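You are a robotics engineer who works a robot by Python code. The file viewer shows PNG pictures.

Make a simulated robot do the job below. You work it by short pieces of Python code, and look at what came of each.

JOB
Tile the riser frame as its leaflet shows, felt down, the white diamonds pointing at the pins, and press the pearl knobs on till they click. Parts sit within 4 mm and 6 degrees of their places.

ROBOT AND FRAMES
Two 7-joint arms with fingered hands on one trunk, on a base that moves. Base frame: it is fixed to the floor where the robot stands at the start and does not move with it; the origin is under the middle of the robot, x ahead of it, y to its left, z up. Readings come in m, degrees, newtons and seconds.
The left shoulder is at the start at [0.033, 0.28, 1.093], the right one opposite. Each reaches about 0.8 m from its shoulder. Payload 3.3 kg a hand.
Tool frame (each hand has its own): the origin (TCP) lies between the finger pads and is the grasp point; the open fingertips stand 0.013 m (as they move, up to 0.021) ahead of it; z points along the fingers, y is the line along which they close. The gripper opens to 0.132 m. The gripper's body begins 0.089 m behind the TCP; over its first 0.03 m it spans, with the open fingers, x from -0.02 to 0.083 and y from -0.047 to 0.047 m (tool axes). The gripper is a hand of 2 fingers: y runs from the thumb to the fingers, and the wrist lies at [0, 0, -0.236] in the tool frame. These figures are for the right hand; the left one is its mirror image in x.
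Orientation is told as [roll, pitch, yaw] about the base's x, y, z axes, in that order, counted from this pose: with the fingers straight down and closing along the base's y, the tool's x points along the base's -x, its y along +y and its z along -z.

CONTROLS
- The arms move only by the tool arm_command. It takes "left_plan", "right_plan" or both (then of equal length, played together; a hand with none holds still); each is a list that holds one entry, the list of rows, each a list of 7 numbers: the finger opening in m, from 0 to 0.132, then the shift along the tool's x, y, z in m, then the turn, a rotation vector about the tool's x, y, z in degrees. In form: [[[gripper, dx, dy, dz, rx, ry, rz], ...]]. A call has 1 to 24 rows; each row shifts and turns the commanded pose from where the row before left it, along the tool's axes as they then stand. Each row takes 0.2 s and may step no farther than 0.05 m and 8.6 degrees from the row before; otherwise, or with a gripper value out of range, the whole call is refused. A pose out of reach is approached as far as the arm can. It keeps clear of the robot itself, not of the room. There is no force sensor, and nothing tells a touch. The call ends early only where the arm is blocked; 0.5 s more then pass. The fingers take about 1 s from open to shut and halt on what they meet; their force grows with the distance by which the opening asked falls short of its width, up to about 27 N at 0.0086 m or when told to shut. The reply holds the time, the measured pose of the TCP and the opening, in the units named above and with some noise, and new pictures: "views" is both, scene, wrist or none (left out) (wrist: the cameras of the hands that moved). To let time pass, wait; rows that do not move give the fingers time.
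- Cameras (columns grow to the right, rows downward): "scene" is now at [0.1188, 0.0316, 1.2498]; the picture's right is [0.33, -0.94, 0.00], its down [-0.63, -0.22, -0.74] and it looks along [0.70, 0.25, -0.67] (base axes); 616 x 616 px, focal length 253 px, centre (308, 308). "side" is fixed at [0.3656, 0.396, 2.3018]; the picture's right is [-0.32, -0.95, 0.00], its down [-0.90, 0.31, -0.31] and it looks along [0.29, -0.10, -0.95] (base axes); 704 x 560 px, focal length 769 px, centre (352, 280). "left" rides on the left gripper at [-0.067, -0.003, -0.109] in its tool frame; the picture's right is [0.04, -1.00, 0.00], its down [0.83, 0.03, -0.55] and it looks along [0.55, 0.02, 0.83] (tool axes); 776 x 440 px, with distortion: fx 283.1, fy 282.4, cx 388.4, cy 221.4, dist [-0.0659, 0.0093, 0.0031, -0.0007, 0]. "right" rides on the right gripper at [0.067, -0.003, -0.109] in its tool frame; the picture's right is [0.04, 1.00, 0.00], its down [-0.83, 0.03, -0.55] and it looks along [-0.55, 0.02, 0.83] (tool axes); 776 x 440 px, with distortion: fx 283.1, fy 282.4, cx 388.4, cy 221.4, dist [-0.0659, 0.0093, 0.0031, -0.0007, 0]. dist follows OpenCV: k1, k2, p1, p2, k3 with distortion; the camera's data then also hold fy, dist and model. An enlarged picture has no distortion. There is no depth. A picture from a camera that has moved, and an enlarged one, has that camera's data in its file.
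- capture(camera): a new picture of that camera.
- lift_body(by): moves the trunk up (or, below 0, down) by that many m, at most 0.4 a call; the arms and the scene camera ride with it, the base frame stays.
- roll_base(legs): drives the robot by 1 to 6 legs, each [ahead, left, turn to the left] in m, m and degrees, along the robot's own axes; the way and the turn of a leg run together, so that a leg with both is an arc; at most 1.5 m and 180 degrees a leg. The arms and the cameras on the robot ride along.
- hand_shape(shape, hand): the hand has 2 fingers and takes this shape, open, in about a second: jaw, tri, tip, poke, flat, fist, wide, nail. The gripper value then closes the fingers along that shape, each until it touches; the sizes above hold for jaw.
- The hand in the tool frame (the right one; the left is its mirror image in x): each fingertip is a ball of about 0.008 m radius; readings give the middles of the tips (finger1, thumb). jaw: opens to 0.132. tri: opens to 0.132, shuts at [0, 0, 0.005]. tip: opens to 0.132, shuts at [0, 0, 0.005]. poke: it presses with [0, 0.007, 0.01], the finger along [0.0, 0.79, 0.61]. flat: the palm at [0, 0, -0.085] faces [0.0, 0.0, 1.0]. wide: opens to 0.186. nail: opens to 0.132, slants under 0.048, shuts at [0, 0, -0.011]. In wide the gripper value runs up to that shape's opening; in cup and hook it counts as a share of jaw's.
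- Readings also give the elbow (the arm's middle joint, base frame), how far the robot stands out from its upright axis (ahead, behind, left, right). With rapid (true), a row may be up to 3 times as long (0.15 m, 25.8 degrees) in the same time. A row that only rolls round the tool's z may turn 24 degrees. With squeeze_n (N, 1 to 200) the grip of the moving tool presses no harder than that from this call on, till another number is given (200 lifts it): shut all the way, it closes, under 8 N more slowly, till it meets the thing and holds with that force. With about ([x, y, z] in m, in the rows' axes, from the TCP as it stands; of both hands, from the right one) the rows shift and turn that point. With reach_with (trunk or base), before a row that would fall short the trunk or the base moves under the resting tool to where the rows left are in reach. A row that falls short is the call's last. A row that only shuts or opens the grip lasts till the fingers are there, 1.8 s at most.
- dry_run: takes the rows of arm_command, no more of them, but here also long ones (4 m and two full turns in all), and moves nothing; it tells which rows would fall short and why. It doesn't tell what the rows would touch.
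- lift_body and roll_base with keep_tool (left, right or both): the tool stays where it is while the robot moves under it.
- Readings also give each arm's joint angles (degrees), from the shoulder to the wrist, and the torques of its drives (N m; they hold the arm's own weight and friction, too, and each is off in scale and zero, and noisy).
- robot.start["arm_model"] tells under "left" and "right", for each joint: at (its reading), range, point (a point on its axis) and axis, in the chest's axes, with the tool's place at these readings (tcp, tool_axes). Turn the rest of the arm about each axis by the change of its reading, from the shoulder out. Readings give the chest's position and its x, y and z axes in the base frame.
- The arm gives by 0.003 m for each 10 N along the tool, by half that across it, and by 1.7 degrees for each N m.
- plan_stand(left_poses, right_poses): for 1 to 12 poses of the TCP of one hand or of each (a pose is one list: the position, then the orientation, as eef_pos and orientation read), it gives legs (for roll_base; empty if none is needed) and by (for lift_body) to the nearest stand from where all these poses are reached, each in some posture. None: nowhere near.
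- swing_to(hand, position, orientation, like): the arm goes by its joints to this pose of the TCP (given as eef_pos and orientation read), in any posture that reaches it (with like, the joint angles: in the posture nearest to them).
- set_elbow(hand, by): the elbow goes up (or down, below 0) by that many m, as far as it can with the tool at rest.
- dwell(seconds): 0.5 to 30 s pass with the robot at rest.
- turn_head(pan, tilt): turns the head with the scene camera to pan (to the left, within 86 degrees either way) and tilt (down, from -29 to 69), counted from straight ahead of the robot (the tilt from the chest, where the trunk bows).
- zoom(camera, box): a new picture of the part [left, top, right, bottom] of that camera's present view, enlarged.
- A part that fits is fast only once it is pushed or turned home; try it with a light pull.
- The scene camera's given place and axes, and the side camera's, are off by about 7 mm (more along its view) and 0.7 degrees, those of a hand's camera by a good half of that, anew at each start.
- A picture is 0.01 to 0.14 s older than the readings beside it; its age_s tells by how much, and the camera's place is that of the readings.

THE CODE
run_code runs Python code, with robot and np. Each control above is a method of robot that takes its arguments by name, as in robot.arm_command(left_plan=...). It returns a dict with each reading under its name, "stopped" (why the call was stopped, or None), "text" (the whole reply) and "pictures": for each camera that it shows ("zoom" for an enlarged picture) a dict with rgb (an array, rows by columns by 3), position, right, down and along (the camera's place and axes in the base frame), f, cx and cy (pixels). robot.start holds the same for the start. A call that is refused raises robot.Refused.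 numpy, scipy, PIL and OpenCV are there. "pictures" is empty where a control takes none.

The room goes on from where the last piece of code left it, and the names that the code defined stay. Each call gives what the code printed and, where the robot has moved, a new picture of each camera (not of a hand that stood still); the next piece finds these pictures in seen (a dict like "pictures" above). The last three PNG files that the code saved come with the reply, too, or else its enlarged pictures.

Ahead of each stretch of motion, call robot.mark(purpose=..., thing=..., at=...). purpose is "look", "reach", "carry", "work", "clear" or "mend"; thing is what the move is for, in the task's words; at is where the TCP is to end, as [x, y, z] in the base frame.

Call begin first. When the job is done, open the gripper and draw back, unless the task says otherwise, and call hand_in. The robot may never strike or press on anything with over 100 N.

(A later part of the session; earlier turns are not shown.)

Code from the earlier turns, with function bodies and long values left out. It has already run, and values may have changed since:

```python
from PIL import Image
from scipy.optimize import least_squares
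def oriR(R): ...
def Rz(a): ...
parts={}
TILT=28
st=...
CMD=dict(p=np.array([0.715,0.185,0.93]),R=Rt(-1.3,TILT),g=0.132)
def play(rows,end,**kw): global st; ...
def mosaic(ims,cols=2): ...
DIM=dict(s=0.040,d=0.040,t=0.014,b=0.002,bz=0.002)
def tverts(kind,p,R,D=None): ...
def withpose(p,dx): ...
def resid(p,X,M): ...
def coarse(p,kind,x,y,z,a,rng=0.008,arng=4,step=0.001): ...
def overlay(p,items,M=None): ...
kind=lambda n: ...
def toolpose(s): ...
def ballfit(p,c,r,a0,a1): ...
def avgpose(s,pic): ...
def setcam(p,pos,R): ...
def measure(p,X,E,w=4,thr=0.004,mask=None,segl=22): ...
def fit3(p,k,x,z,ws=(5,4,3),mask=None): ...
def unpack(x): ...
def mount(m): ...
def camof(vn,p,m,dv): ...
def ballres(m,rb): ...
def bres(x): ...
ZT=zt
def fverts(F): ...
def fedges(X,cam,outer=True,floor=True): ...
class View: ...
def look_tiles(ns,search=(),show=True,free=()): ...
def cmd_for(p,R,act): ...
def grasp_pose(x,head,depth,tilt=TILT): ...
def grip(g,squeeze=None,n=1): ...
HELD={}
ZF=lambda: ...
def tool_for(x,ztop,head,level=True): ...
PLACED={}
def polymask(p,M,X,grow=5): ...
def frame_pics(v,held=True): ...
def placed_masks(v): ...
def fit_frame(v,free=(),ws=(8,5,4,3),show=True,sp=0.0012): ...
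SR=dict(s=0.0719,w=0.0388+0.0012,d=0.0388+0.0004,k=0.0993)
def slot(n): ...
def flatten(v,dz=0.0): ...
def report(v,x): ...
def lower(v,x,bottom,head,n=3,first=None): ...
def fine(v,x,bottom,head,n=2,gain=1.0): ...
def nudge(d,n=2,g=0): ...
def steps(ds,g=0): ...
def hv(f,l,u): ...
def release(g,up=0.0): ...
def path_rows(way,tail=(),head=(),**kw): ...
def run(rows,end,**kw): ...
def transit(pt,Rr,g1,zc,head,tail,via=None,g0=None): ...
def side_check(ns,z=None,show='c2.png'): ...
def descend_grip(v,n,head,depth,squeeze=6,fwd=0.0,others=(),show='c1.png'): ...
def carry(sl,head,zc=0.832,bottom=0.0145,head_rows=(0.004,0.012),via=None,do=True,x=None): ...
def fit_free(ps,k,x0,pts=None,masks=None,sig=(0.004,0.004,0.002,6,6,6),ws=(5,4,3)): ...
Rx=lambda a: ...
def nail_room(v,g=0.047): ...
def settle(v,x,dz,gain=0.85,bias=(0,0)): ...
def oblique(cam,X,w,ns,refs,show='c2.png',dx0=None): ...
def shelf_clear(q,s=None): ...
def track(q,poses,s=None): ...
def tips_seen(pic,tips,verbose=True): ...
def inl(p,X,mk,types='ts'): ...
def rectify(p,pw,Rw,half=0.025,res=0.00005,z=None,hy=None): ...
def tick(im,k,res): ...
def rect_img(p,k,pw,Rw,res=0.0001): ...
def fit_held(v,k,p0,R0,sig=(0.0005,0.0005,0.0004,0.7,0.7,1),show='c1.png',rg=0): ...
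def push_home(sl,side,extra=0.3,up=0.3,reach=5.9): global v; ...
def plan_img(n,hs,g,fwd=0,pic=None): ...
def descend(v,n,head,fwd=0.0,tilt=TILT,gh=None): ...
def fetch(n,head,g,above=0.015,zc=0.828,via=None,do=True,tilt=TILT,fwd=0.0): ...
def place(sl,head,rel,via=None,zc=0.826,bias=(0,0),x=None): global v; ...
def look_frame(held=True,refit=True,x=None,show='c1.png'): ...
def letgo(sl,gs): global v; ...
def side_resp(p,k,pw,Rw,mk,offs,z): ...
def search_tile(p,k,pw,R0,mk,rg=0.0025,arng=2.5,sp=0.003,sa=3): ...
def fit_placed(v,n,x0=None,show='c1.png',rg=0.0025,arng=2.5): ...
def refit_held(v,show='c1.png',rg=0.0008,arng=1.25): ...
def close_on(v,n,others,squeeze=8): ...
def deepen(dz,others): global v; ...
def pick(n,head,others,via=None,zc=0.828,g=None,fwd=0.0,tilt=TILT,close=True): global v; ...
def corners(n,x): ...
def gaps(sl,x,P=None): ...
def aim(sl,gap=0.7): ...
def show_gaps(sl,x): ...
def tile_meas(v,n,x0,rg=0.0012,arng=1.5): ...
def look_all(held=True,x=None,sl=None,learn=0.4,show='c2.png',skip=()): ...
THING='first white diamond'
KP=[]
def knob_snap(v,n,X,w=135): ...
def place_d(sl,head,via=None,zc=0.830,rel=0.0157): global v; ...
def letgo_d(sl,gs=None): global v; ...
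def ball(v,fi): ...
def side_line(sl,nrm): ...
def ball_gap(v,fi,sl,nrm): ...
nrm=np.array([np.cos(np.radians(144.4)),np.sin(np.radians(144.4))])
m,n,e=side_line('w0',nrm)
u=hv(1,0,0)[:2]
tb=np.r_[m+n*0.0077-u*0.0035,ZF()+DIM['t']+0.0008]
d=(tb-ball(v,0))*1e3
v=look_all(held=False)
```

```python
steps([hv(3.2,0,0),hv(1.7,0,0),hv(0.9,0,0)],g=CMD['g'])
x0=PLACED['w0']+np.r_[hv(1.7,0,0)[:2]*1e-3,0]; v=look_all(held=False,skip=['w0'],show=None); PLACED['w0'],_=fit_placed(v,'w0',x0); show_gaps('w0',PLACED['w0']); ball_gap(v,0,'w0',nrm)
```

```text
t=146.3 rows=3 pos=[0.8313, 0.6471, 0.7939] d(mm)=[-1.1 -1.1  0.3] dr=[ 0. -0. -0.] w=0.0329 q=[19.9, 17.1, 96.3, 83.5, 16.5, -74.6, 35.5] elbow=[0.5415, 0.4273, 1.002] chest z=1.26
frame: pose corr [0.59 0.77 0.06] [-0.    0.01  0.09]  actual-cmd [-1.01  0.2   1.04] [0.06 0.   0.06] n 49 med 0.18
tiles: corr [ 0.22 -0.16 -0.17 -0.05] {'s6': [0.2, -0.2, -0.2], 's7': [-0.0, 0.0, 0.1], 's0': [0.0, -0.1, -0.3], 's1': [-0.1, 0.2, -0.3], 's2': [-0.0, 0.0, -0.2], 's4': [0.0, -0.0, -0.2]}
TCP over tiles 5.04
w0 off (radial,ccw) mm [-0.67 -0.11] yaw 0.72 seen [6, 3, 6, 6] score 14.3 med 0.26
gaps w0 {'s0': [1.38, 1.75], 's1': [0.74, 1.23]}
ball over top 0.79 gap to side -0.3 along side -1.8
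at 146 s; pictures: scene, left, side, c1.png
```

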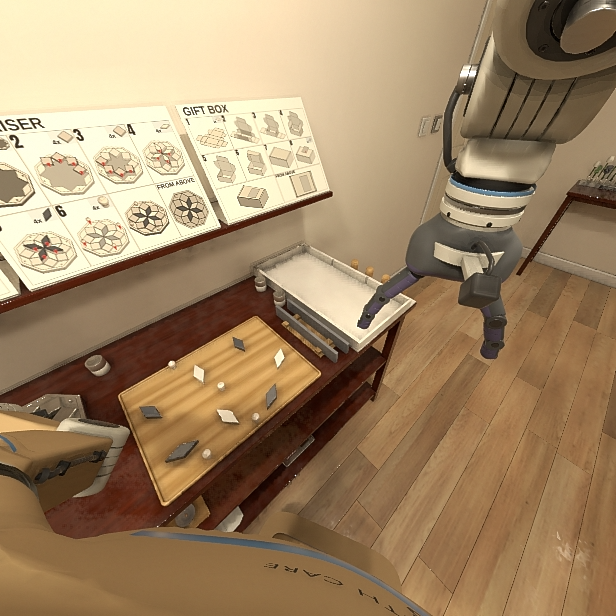

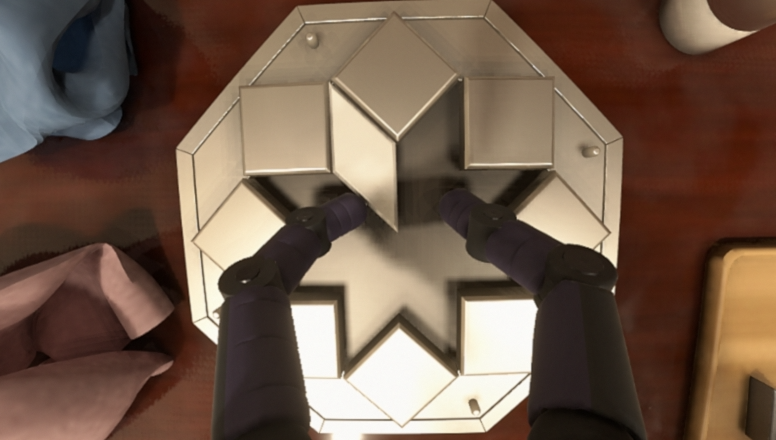

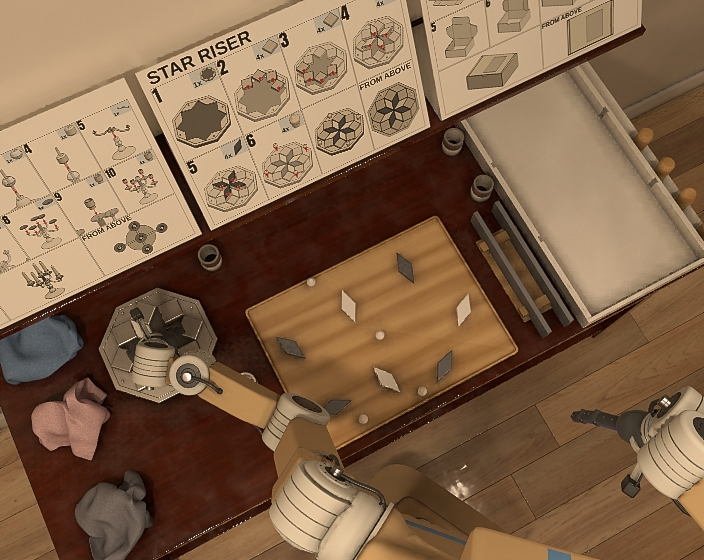

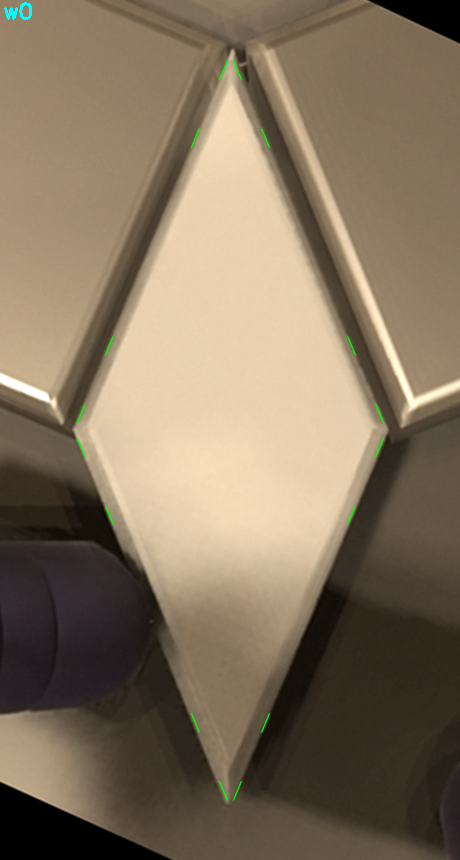

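```python
steps([hv(1.0,0.2,0),hv(0.6,0.1,0)],g=CMD['g'])
x0=PLACED['w0']+np.r_[hv(0.8,0,0)[:2]*1e-3,0]; v=look_all(held=False,skip=['w0'],show=None); PLACED['w0'],_=fit_placed(v,'w0',x0); show_gaps('w0',PLACED['w0']); ball_gap(v,0,'w0',nrm)
```

```text
t=146.9 rows=2 pos=[0.8329, 0.6509, 0.7941] d(mm)=[-1.   2.2  0.5] dr=[ 0.  -0.   0.1] w=0.0329 q=[19.9, 17.5, 96.4, 83.1, 16.4, -74.5, 35.5] elbow=[0.5436, 0.4329, 1.0041] chest z=1.26
frame: pose corr [-0.08 -1.    0.23] [-0.01  0.01  0.07]  actual-cmd [-1.1   1.06  1.41] [ 0.03 -0.02  0.12] n 49 med 0.13
tiles: corr [ 0.18 -0.17 -0.16 -0.06] {'s6': [0.2, -0.2, -0.0], 's7': [-0.0, 0.0, -0.0], 's0': [0.0, -0.0, -0.2], 's1': [-0.1, 0.1, -0.1], 's2': [0.0, -0.0, -0.0], 's4': [-0.0, -0.0, -0.1]}
TCP over tiles 5.42
w0 off (radial,ccw) mm [-0.6  -0.26] yaw 0.98 seen [6, 3, 6, 6] score 14.6 med 0.4
gaps w0 {'s0': [1.19, 1.79], 's1': [0.72, 1.41]}
ball over top 1.15 gap to side -0.3 along side -3.9
at 147 s; pictures: scene, side, c1.png
```

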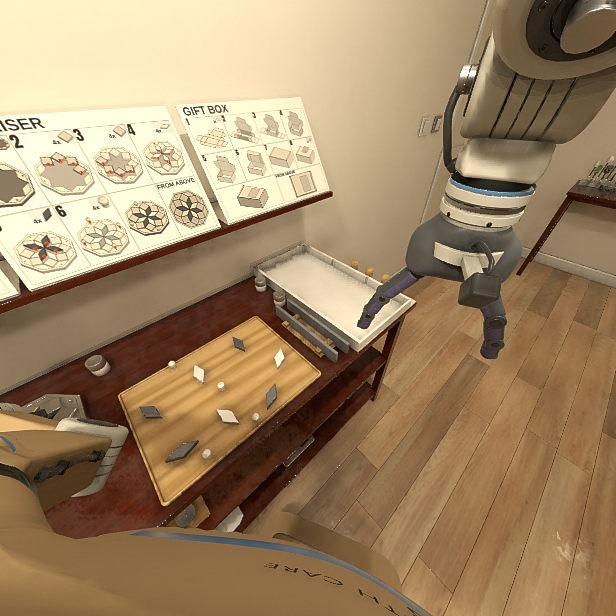

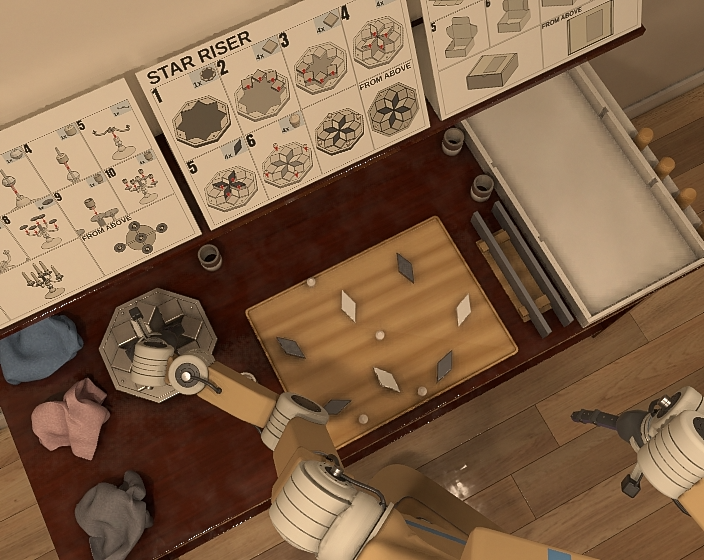

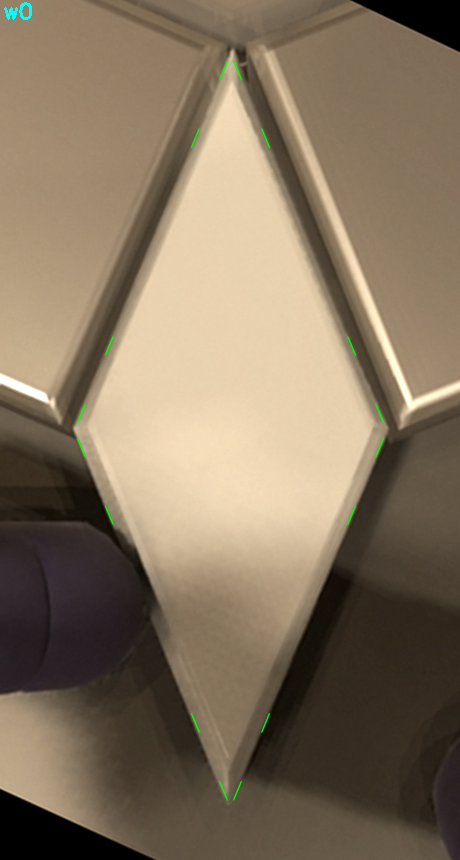

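```python
def room(sl,P=None):
    P=dict(PLACED if P is None else P)
    for w in ['w0','w1','w2','w3']:
        if w not in P: P[w]=slot(w)
    G=gaps(sl,slot(sl),P); k=int(sl[1]); pairs=[(f's{(2*k+2)%8}',f'w{k}'),(f's{2*k+1}',f'w{(k+1)%4}')]
    return {a+'-'+b:(G[a]+G[b][::-1]).round(2).tolist() for a,b in pairs}
for d in ['d0','d1','d2','d3']: print(d,room(d))
x=PLACED['w0']; tip=np.r_[corners('w0',x)[0],ZF()+0.008]
p=v.zoom('tip',tip,100); Image.fromarray(p['rgb']).save('c0.png')
p=v.zoom('all',np.r_[x[:2],ZF()+0.013],330); Image.fromarray(p['rgb']).save('c1.png')
```

```text
d0 {'s2-w0': [2.47, 2.75], 's1-w1': [2.3, 2.3]}
d1 {'s4-w1': [1.89, 1.54], 's3-w2': [2.25, 2.33]}
d2 {'s6-w2': [1.87, 2.61], 's5-w3': [1.96, 1.96]}
d3 {'s0-w3': [2.4, 2.31], 's7-w0': [1.59, 2.42]}
at 147 s; pictures: c0.png, c1.png
```

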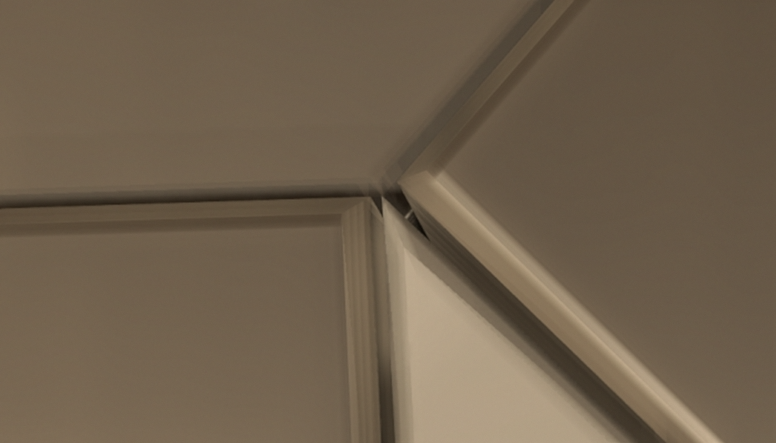

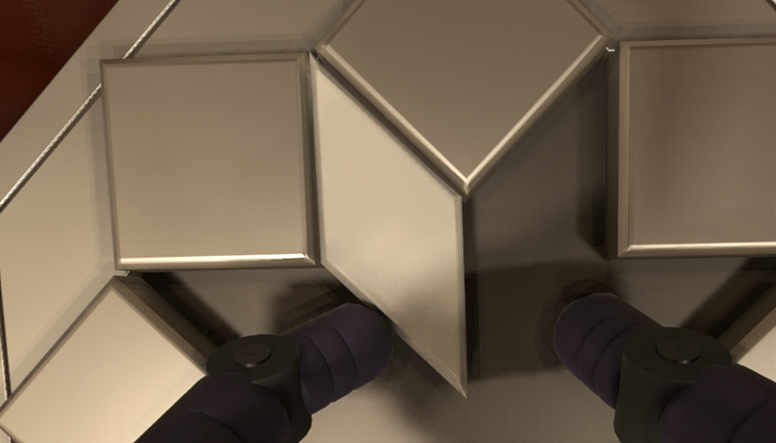

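```python
GP=np.array([0.0002,0,0.0049]); SR['w']=0.0395
def aim(sl,gap=0.8):
    x0=slot(sl); ur=np.array([np.cos(np.radians(x0[2])),np.sin(np.radians(x0[2]))])
    def res(d):
        G=gaps(sl,x0+d*[1e-3,1e-3,1]); rad=d[:2]@ur+(SR[sl[0]]-0.0395)*1e3
        return np.r_[np.concatenate([g-(gap if sl[0]=='w' else 1.0) for g in G.values()]),d*[0.03,0.03,0.5 if sl[0]=='w' else 0.05],5*max(0,rad)]
    return x0+least_squares(res,np.zeros(3)).x*[1e-3,1e-3,1]
def pad_off(v,x):
    o=(np.array([x[0],x[1],ZT])-(v.p+v.R@GP))@Rz(oriR(v.R)[2])*1e3; return o[0],o[1],(v.p[2]-ZT)*1e3
def pick(n,head,others,via=None,zc=0.828,g=0.039,tilt=TILT,close=True,hh=2.2,move=True):
    global v
    if move: fetch(n,head,g,zc=zc,via=via,tilt=tilt)
    x0=np.array(parts[n]); v=look_tiles([n]+others,free=[n],show=True); x=v.tiles[n]
    rr=resid(v.cam(v.z[n]),tverts(kind(n),np.array([x[0],x[1],ZT]),Rz(x[2])),v.P[n][1])
    if np.linalg.norm(x[:2]-x0[:2])>0.0018 or np.median(abs(rr))>1.1 or len(rr)<30: print('NOT AS MAPPED, stopped above it'); return False
    parts[n]=list(x); descend(v,n,head+x[2]-x0[2],0,tilt,gh=(hh+0.5)*1e-3)
    for k in range(3):
        v=look_tiles([n]+others,free=[n],show=False); f,l,h=pad_off(v,v.tiles[n]); print('tile from pads fwd,left',round(f,2),round(l,2),'TCP over top',round(h,2))
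        if (abs(f)<0.55 and 1.3<h<2.8) or k==2: break
        steps([hv(0.75*f,0.5*l,0.75*(hh-h)),hv(0,0,0)],g=g)
    if not close or h>3.1: print('not closed'); return False
    v=close_on(v,n,others); held_off(); return True
def held_off():
    ft=np.array(st['left_fingertips']).mean(0); o=(v.R@(HELD['p']-GP))@Rz(oriR(v.R)[2])*1e3; print('held tile top from pads (fwd,left,up)',o.round(2),'tips',(ft*1e3).round(1)); return o
THING='second white diamond'
print(fetch('W1',parts['W1'][2]+22.5,0.039,zc=0.830,via=(0.02,0),do=False))
steps_back=None
ok=pick('W1',parts['W1'][2]+22.5,['D2','D1'],via=(0.02,0),zc=0.830)
print(ok)
```

```text
('every row is in reach', 16)
t=150.4 rows=15 pos=[0.7736, 0.257, 0.7945] d(mm)=[-1.1 -0.8 -1.4] dr=[-0.   0.3 -0.1] w=0.0392 q=[17.5, 27.9, -32.4, 84.8, 63.2, -95.9, 130.8] elbow=[0.5563, 0.4264, 1.0143] chest z=1.2596
pose corr [-0.39  0.71  0.27] [ 0.03  0.04 -0.01]  actual-cmd [-1.36  0.77 -1.11] [-0.01  0.32 -0.2 ]
  W1 [0.7763 0.2591 2.6518] vs map [ 0.09 -0.19 -0.21] n 55 med 0.4
  D2 [ 0.7306  0.3979 35.819 ] vs map [ 0.06 -0.23  0.14] n 66 med 0.78
  D1 [0.8185 0.1194 9.2758] vs map [ 0.02  0.07 -0.06] n 60 med 0.2
t=151.3 rows=3 pos=[0.7758, 0.2577, 0.7823] d(mm)=[ 0.1  0.3 -0.1] dr=[ 0.   0.3 -0.1] w=0.0392 q=[16.5, 24.3, -28.2, 81.6, 61.7, -91.4, 128.9] elbow=[0.5454, 0.4161, 1.0081] chest z=1.2596
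pose corr [-0.17  0.52 -0.03] [ 0.    0.02 -0.05]  actual-cmd [-0.62  0.57 -0.91] [ 0.03  0.33 -0.19]
  W1 [0.7763 0.259  2.778 ] vs map [ 0.09 -0.04  0.13] n 53 med 0.35
  D2 [ 0.7304  0.3979 35.5979] vs map [-0.09 -0.3  -0.08] n 61 med 0.82
  D1 [0.8186 0.1195 9.2423] vs map [ 0.14  0.12 -0.1 ] n 60 med 0.34
tile from pads fwd,left -0.53 0.42 TCP over top 2.61
t=152.4 rows=1 pos=[0.7752, 0.2571, 0.7808] d(mm)=[-0.5 -0.3 -1.6] dr=[-0.   0.3 -0.2] w=0.0253 q=[16.3, 24.4, -28.2, 81.8, 61.8, -91.4, 128.9] elbow=[0.5463, 0.4169, 1.007] chest z=1.2595
[[0.0, 0.0205, 0.005], [0.0003, -0.0215, 0.0051]]
pose corr [0.01 0.9  0.43] [ 0.05 -0.01 -0.07]  actual-cmd [-0.9   1.08 -0.84] [-0.02  0.27 -0.27]
  D2 [ 0.7304  0.3977 35.5423] vs map [-0.07 -0.51 -0.13] n 61 med 0.7
  D1 [0.8185 0.1195 9.6216] vs map [0.07 0.15 0.28] n 59 med 0.78
held: moved [-0.39  0.22] -0.1 dz 0.02 in tool [0.05 0.22 2.99] score 12.8 med 0.12
TCP over top 2.67
held tile top from pads (fwd,left,up) [-0.75  0.22  1.76] tips [ 0.2 -0.5  5.1]
True
at 152 s; pictures: scene, left, side, c0.png, c1.png
```

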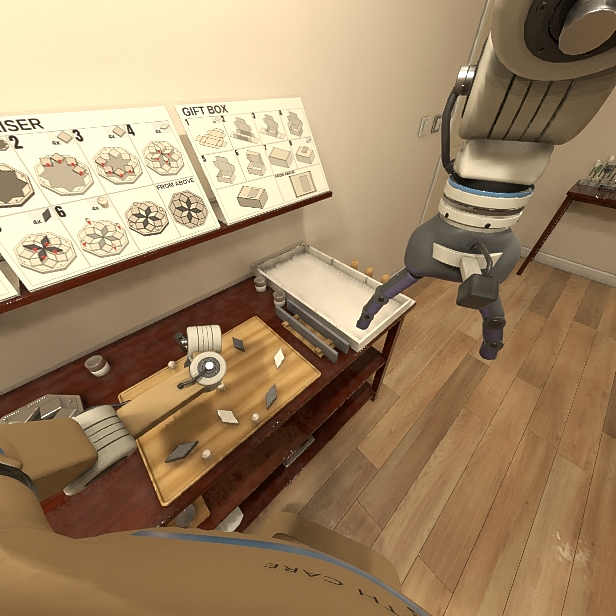

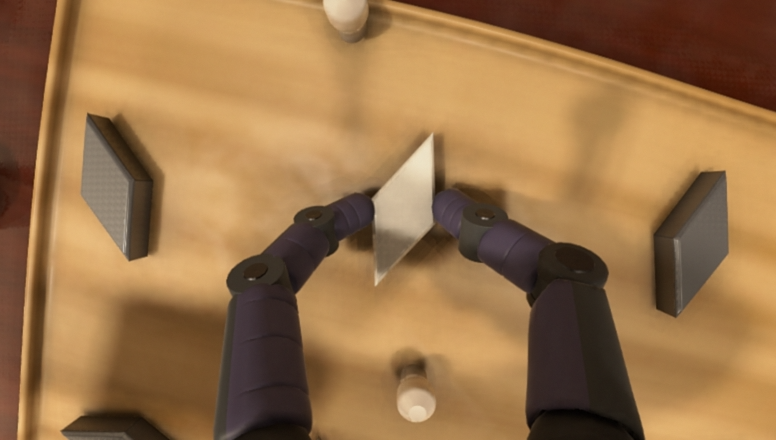

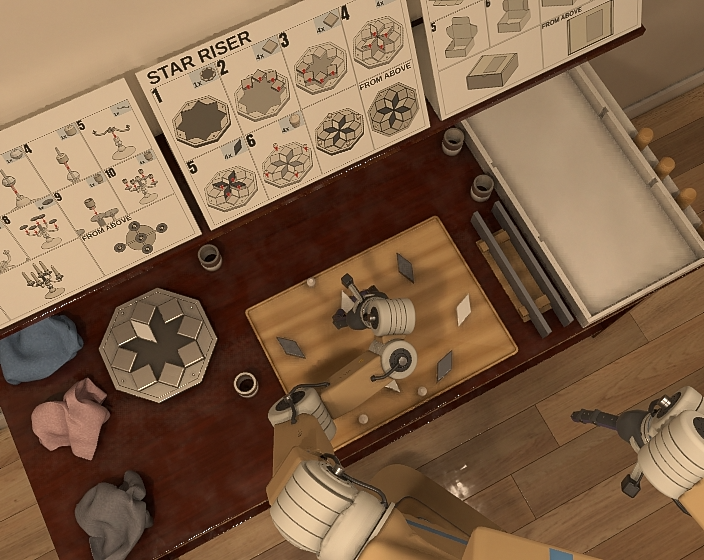

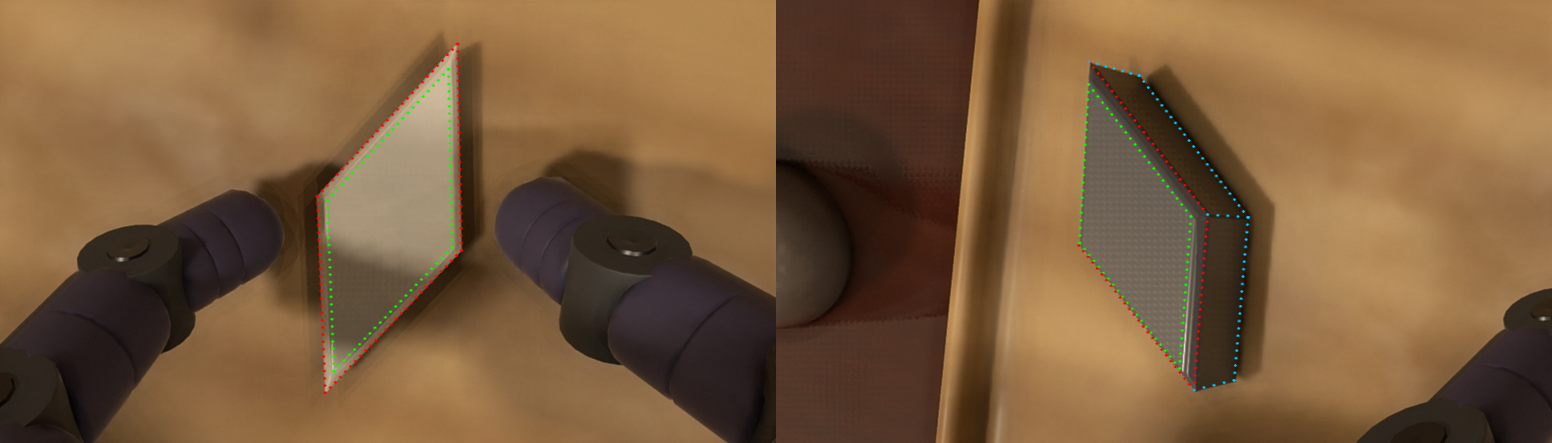

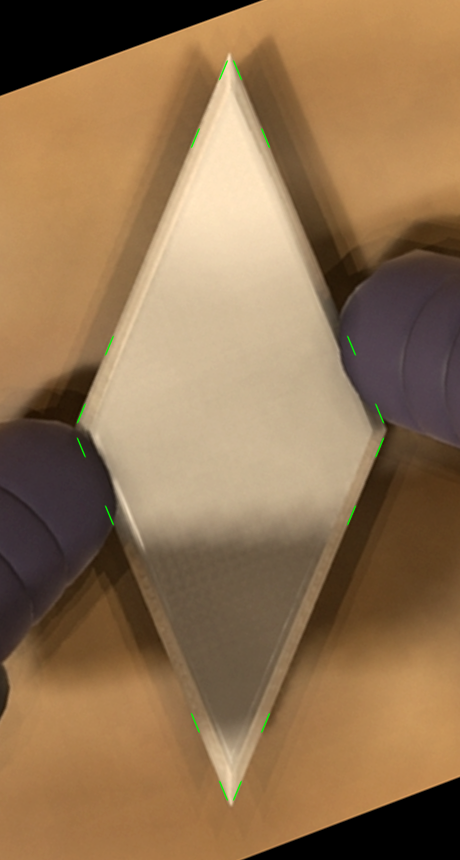

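```python
a=knob_snap(v,'K1',[0.847,0.317,0.781]); b=knob_snap(v,'K2',[0.697,0.219,0.781]); Image.fromarray(mosaic([a['rgb'],b['rgb']])).save('c0.png')
print(carry('w1',-36,zc=0.830,via=(0.03,0),bottom=0.0185,do=False))
place_d('w1',-36,via=(0.03,0)); held_off()
```

```text
('every row is in reach', 16)
t=156.1 rows=16 pos=[0.7994, 0.682, 0.8114] d(mm)=[ 0.  -0.8  1.1] dr=[ 0.1 -0.1  0.1] w=0.0247 q=[14.2, 35.0, 117.0, 66.6, 2.8, -95.9, -9.4] elbow=[0.5741, 0.5126, 1.04] chest z=1.2586
shelf [0.141 0.081]
frame: pose corr [-0.64 -0.48 -0.1 ] [-0.    0.02  0.03]  actual-cmd [-1.27 -0.02  1.36] [ 0.04 -0.04  0.01] n 42 med 0.16
tiles: corr [ 0.16 -0.1  -0.11 -0.05] {'s6': [-0.1, -0.2, 0.1], 's0': [-0.1, 0.0, 0.0], 's1': [-0.1, -0.0, -0.1], 's3': [-0.1, -0.1, -0.3], 's5': [-0.0, 0.0, 0.1], 'w0': [0.2, 0.2, -0.1]}
held: moved [ 0.11 -0.43] 0.04 dz 0.07 in tool [-0.25 -0.06  3.15] score 14.4 med 0.19
gaps w1 {'s2': [2.26, 1.95], 's3': [0.13, 0.37]}
tile-slot mm [-0.47 -1.13] in hand axes (fwd,left) [ 0.28 -1.2 ] yaw 0.02 bottom over floor 19.45
TCP over tiles 22.12
ask [0.33 0.79] -6.42 0
t=157.5 rows=3 pos=[0.7998, 0.6833, 0.8053] d(mm)=[ 0.1 -0.3  1.5] dr=[ 0.2  0.  -0.1] w=0.0247 q=[14.0, 35.1, 117.5, 64.8, 2.6, -94.1, -9.8] elbow=[0.5713, 0.5117, 1.0373] chest z=1.2586
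frame: pose corr [-0.2   0.26 -0.55] [0.   0.01 0.08]  actual-cmd [-0.42 -0.24  0.86] [ 0.28 -0.03 -0.03] n 40 med 0.11
tiles: corr [-0.07 -0.19 -0.18 -0.03] {'s0': [0.3, -0.3, 0.1], 's1': [-0.1, -0.0, -0.1], 's3': [-0.1, -0.0, -0.4], 's5': [-0.0, 0.0, 0.2], 'w0': [0.0, 0.1, 0.0]}
held: moved [-0.05 -0.07] 0.1 dz 0.11 in tool [-0.25 -0.14  3.15] score 14.4 med 0.22
gaps w1 {'s2': [1.38, 1.14], 's3': [1.02, 1.37]}
tile-slot mm [ 0.43 -0.69] in hand axes (fwd,left) [ 0.76 -0.31] yaw 0.13 bottom over floor 12.45
TCP over tiles 15.13
held tile top from pads (fwd,left,up) [-0.41 -0.16  1.76] tips [-0.2  0.2  4.6]
at 158 s; pictures: scene, left, side, c0.png, c2.png, c1.png
```

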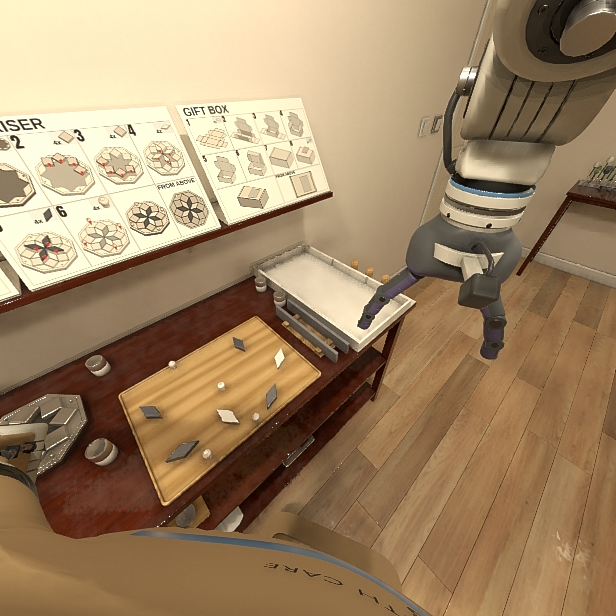

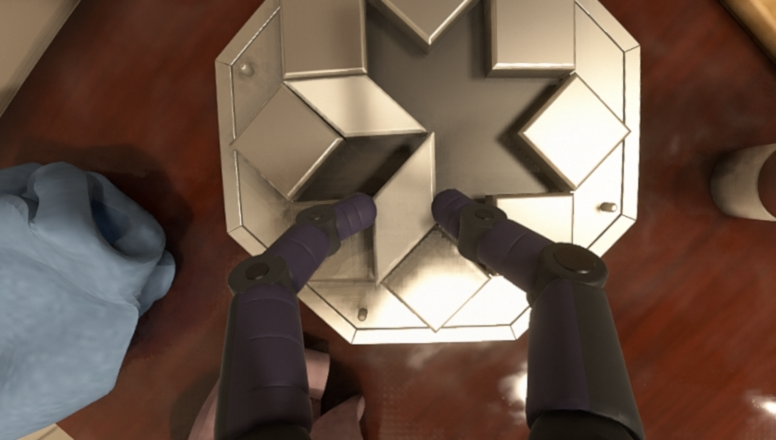

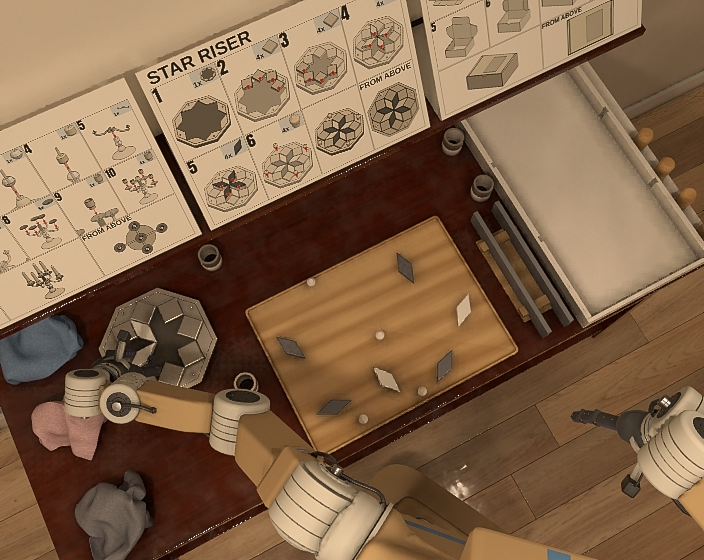

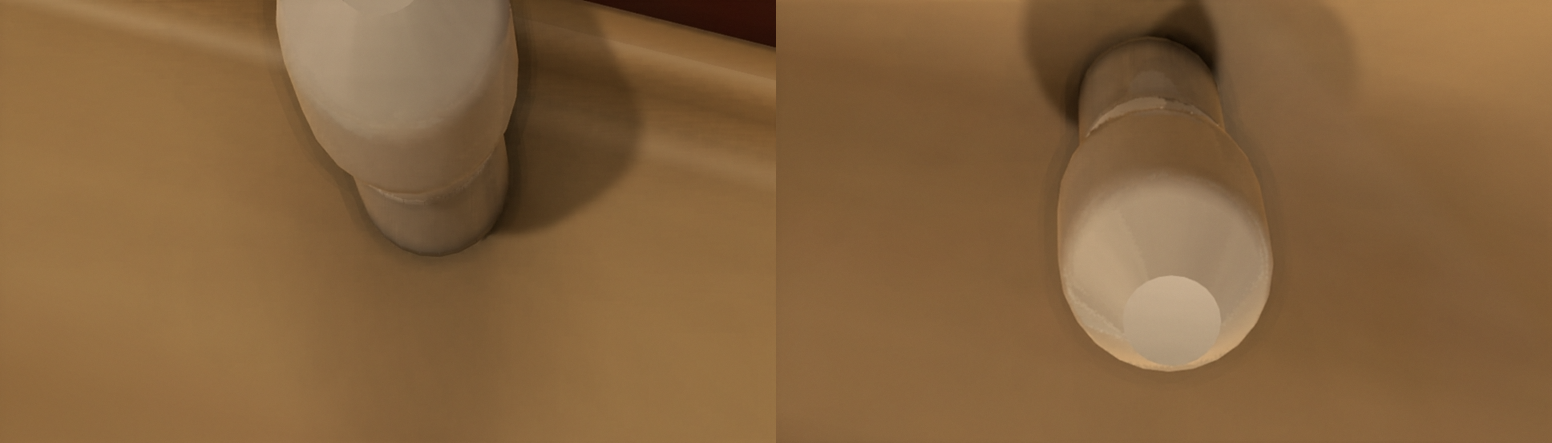

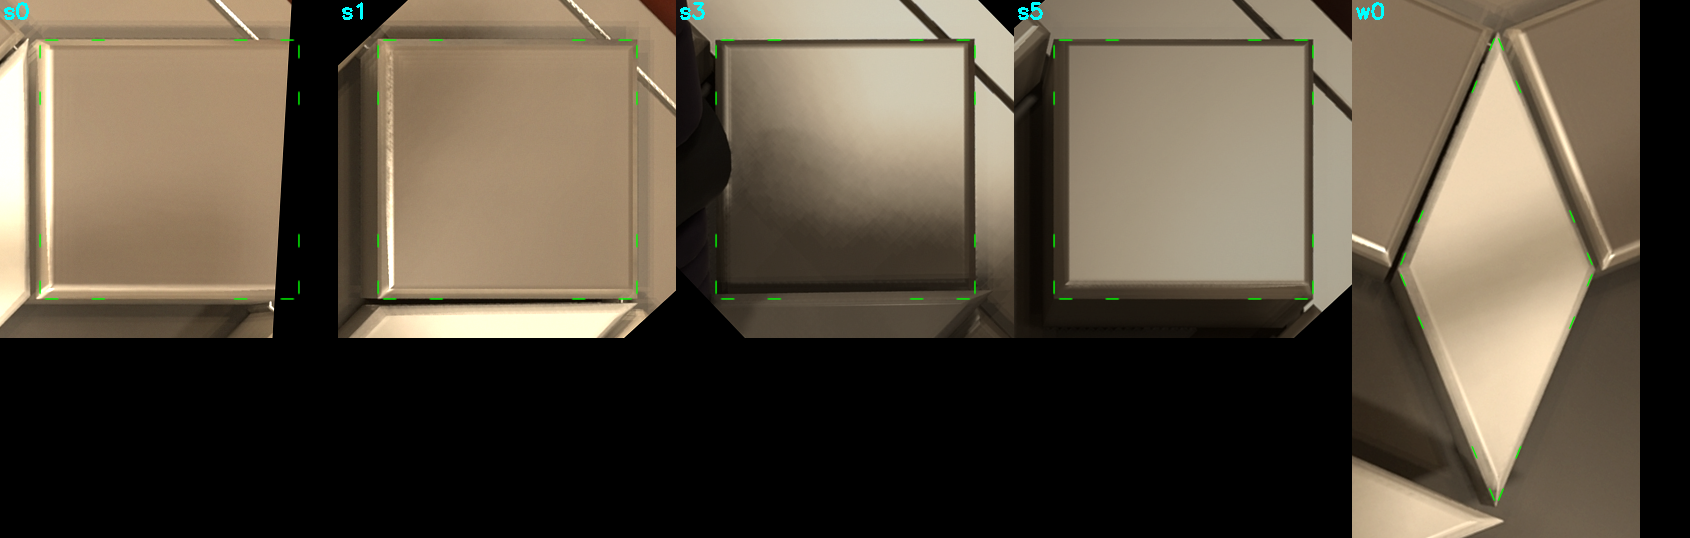

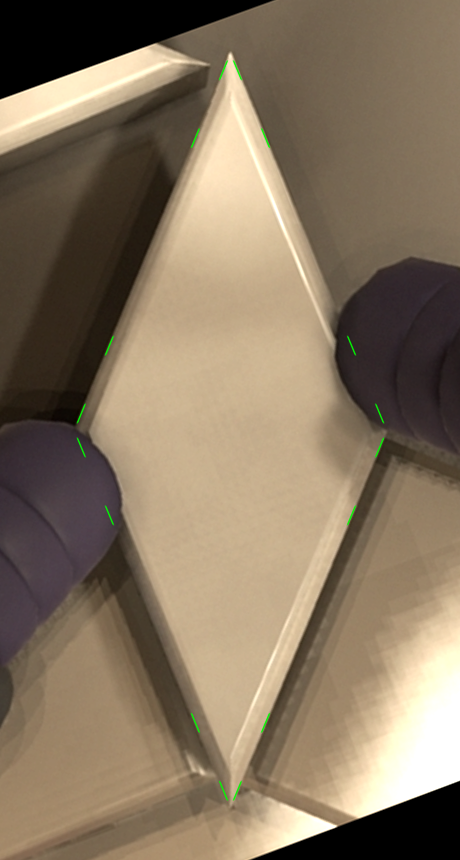

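```python
steps([hv(-0.9,0.15,0.2),hv(0,0,0)]); v=look_all(sl='w1',show=None); held_off()
```

```text
t=158.0 rows=2 pos=[0.7999, 0.6823, 0.8044] d(mm)=[ 0.8 -1.9  0.4] dr=[ 0.2 -0.2 -0.2] w=0.0247 q=[14.0, 35.0, 117.7, 64.9, 2.6, -94.2, -9.9] elbow=[0.5713, 0.5117, 1.0373] chest z=1.2586
frame: pose corr [-0.17  0.61  0.16] [0.   0.01 0.1 ]  actual-cmd [-0.4  -0.62  0.56] [ 0.22 -0.13 -0.07] n 41 med 0.12
tiles: corr [-0.   -0.26 -0.15 -0.01] {'s0': [0.3, -0.3, -0.1], 's1': [-0.1, -0.0, -0.0], 's3': [-0.1, -0.0, -0.0], 's5': [-0.1, 0.0, 0.0], 'w0': [0.1, 0.1, -0.0]}
held: moved [-0.01  0.05] -0.05 dz 0.12 in tool [-0.22 -0.1   3.13] score 14.4 med 0.19
gaps w1 {'s2': [1.52, 1.21], 's3': [0.56, 0.86]}
tile-slot mm [-0.12 -0.45] in hand axes (fwd,left) [ 0.16 -0.44] yaw 0.05 bottom over floor 12.38
TCP over tiles 15.06
held tile top from pads (fwd,left,up) [-0.45 -0.12  1.76] tips [-0.2  0.2  4.6]
at 158 s; pictures: scene, side, c1.png
```

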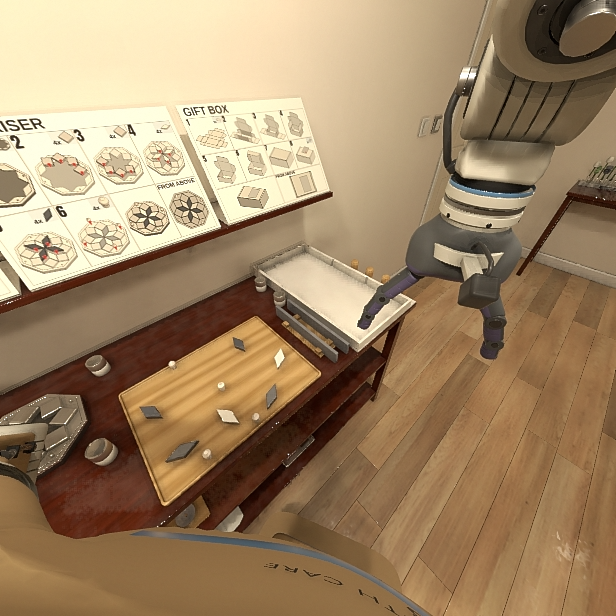

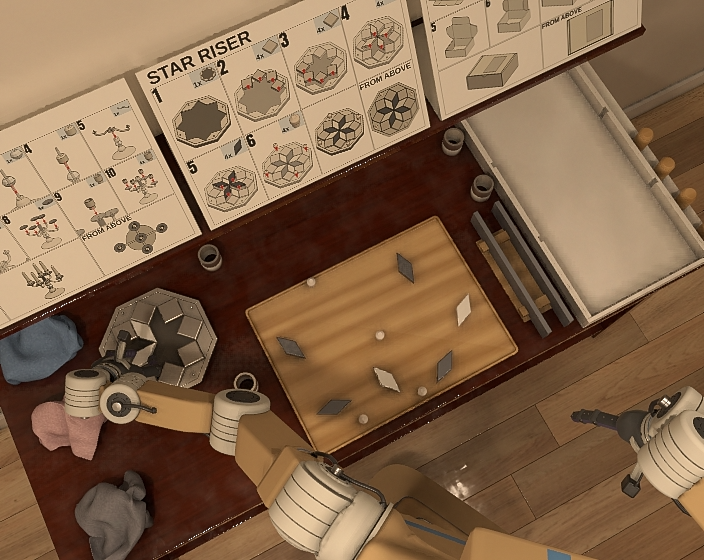

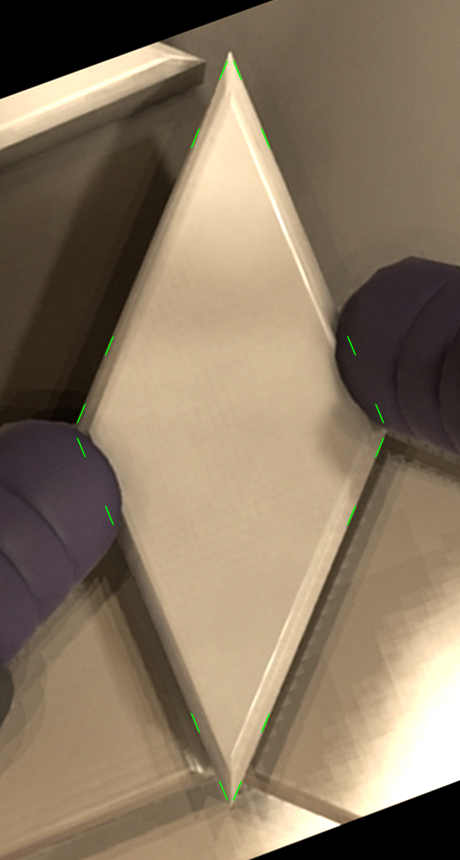

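```python
letgo_d('w1')
for d in ['d0','d1','d2','d3']: print(d,room(d))
```

```text
t=159.1 rows=3 pos=[0.7984, 0.683, 0.8038] d(mm)=[-0.7 -1.2 -0.2] dr=[ 0.1 -0.3 -0.1] w=0.0319 q=[13.8, 35.2, 117.8, 64.5, 2.6, -94.1, -9.9] elbow=[0.5757, 0.5129, 1.036] chest z=1.2586
[[-0.0004, 0.0209, 0.0045], [-0.0007, -0.0241, 0.0047]]
frame: pose corr [-0.02  0.62  0.2 ] [0.01 0.01 0.03]  actual-cmd [-0.33 -0.11  0.2 ] [ 0.17 -0.16 -0.02] n 39 med 0.13
tiles: corr [ 0.15 -0.25 -0.22 -0.05] {'s0': [0.3, -0.2, 0.0], 's1': [-0.1, -0.0, 0.1], 's2': [-0.0, 0.0, -0.0], 's3': [-0.1, -0.0, 0.2], 's5': [0.1, 0.0, 0.0], 'w0': [0.0, 0.1, -0.0]}
TCP over tiles 14.63
w1 off (radial,ccw) mm [-1.14 -0.52] yaw 2.06 seen [6, 6, 6, 4] score 14.8 med 0.29
moved on release (fwd,left) [1.16 0.63]
gaps w1 {'s2': [0.71, 1.76], 's3': [0.73, 2.33]}
d0 {'s2-w0': [2.48, 2.73], 's1-w1': [-0.15, 1.34]}
d1 {'s4-w1': [1.48, 2.6], 's3-w2': [2.01, 2.15]}
d2 {'s6-w2': [1.69, 2.42], 's5-w3': [1.8, 1.74]}
d3 {'s0-w3': [2.18, 2.07], 's7-w0': [1.75, 2.56]}
at 159 s; pictures: scene, left, side, c2.png, c1.png
```

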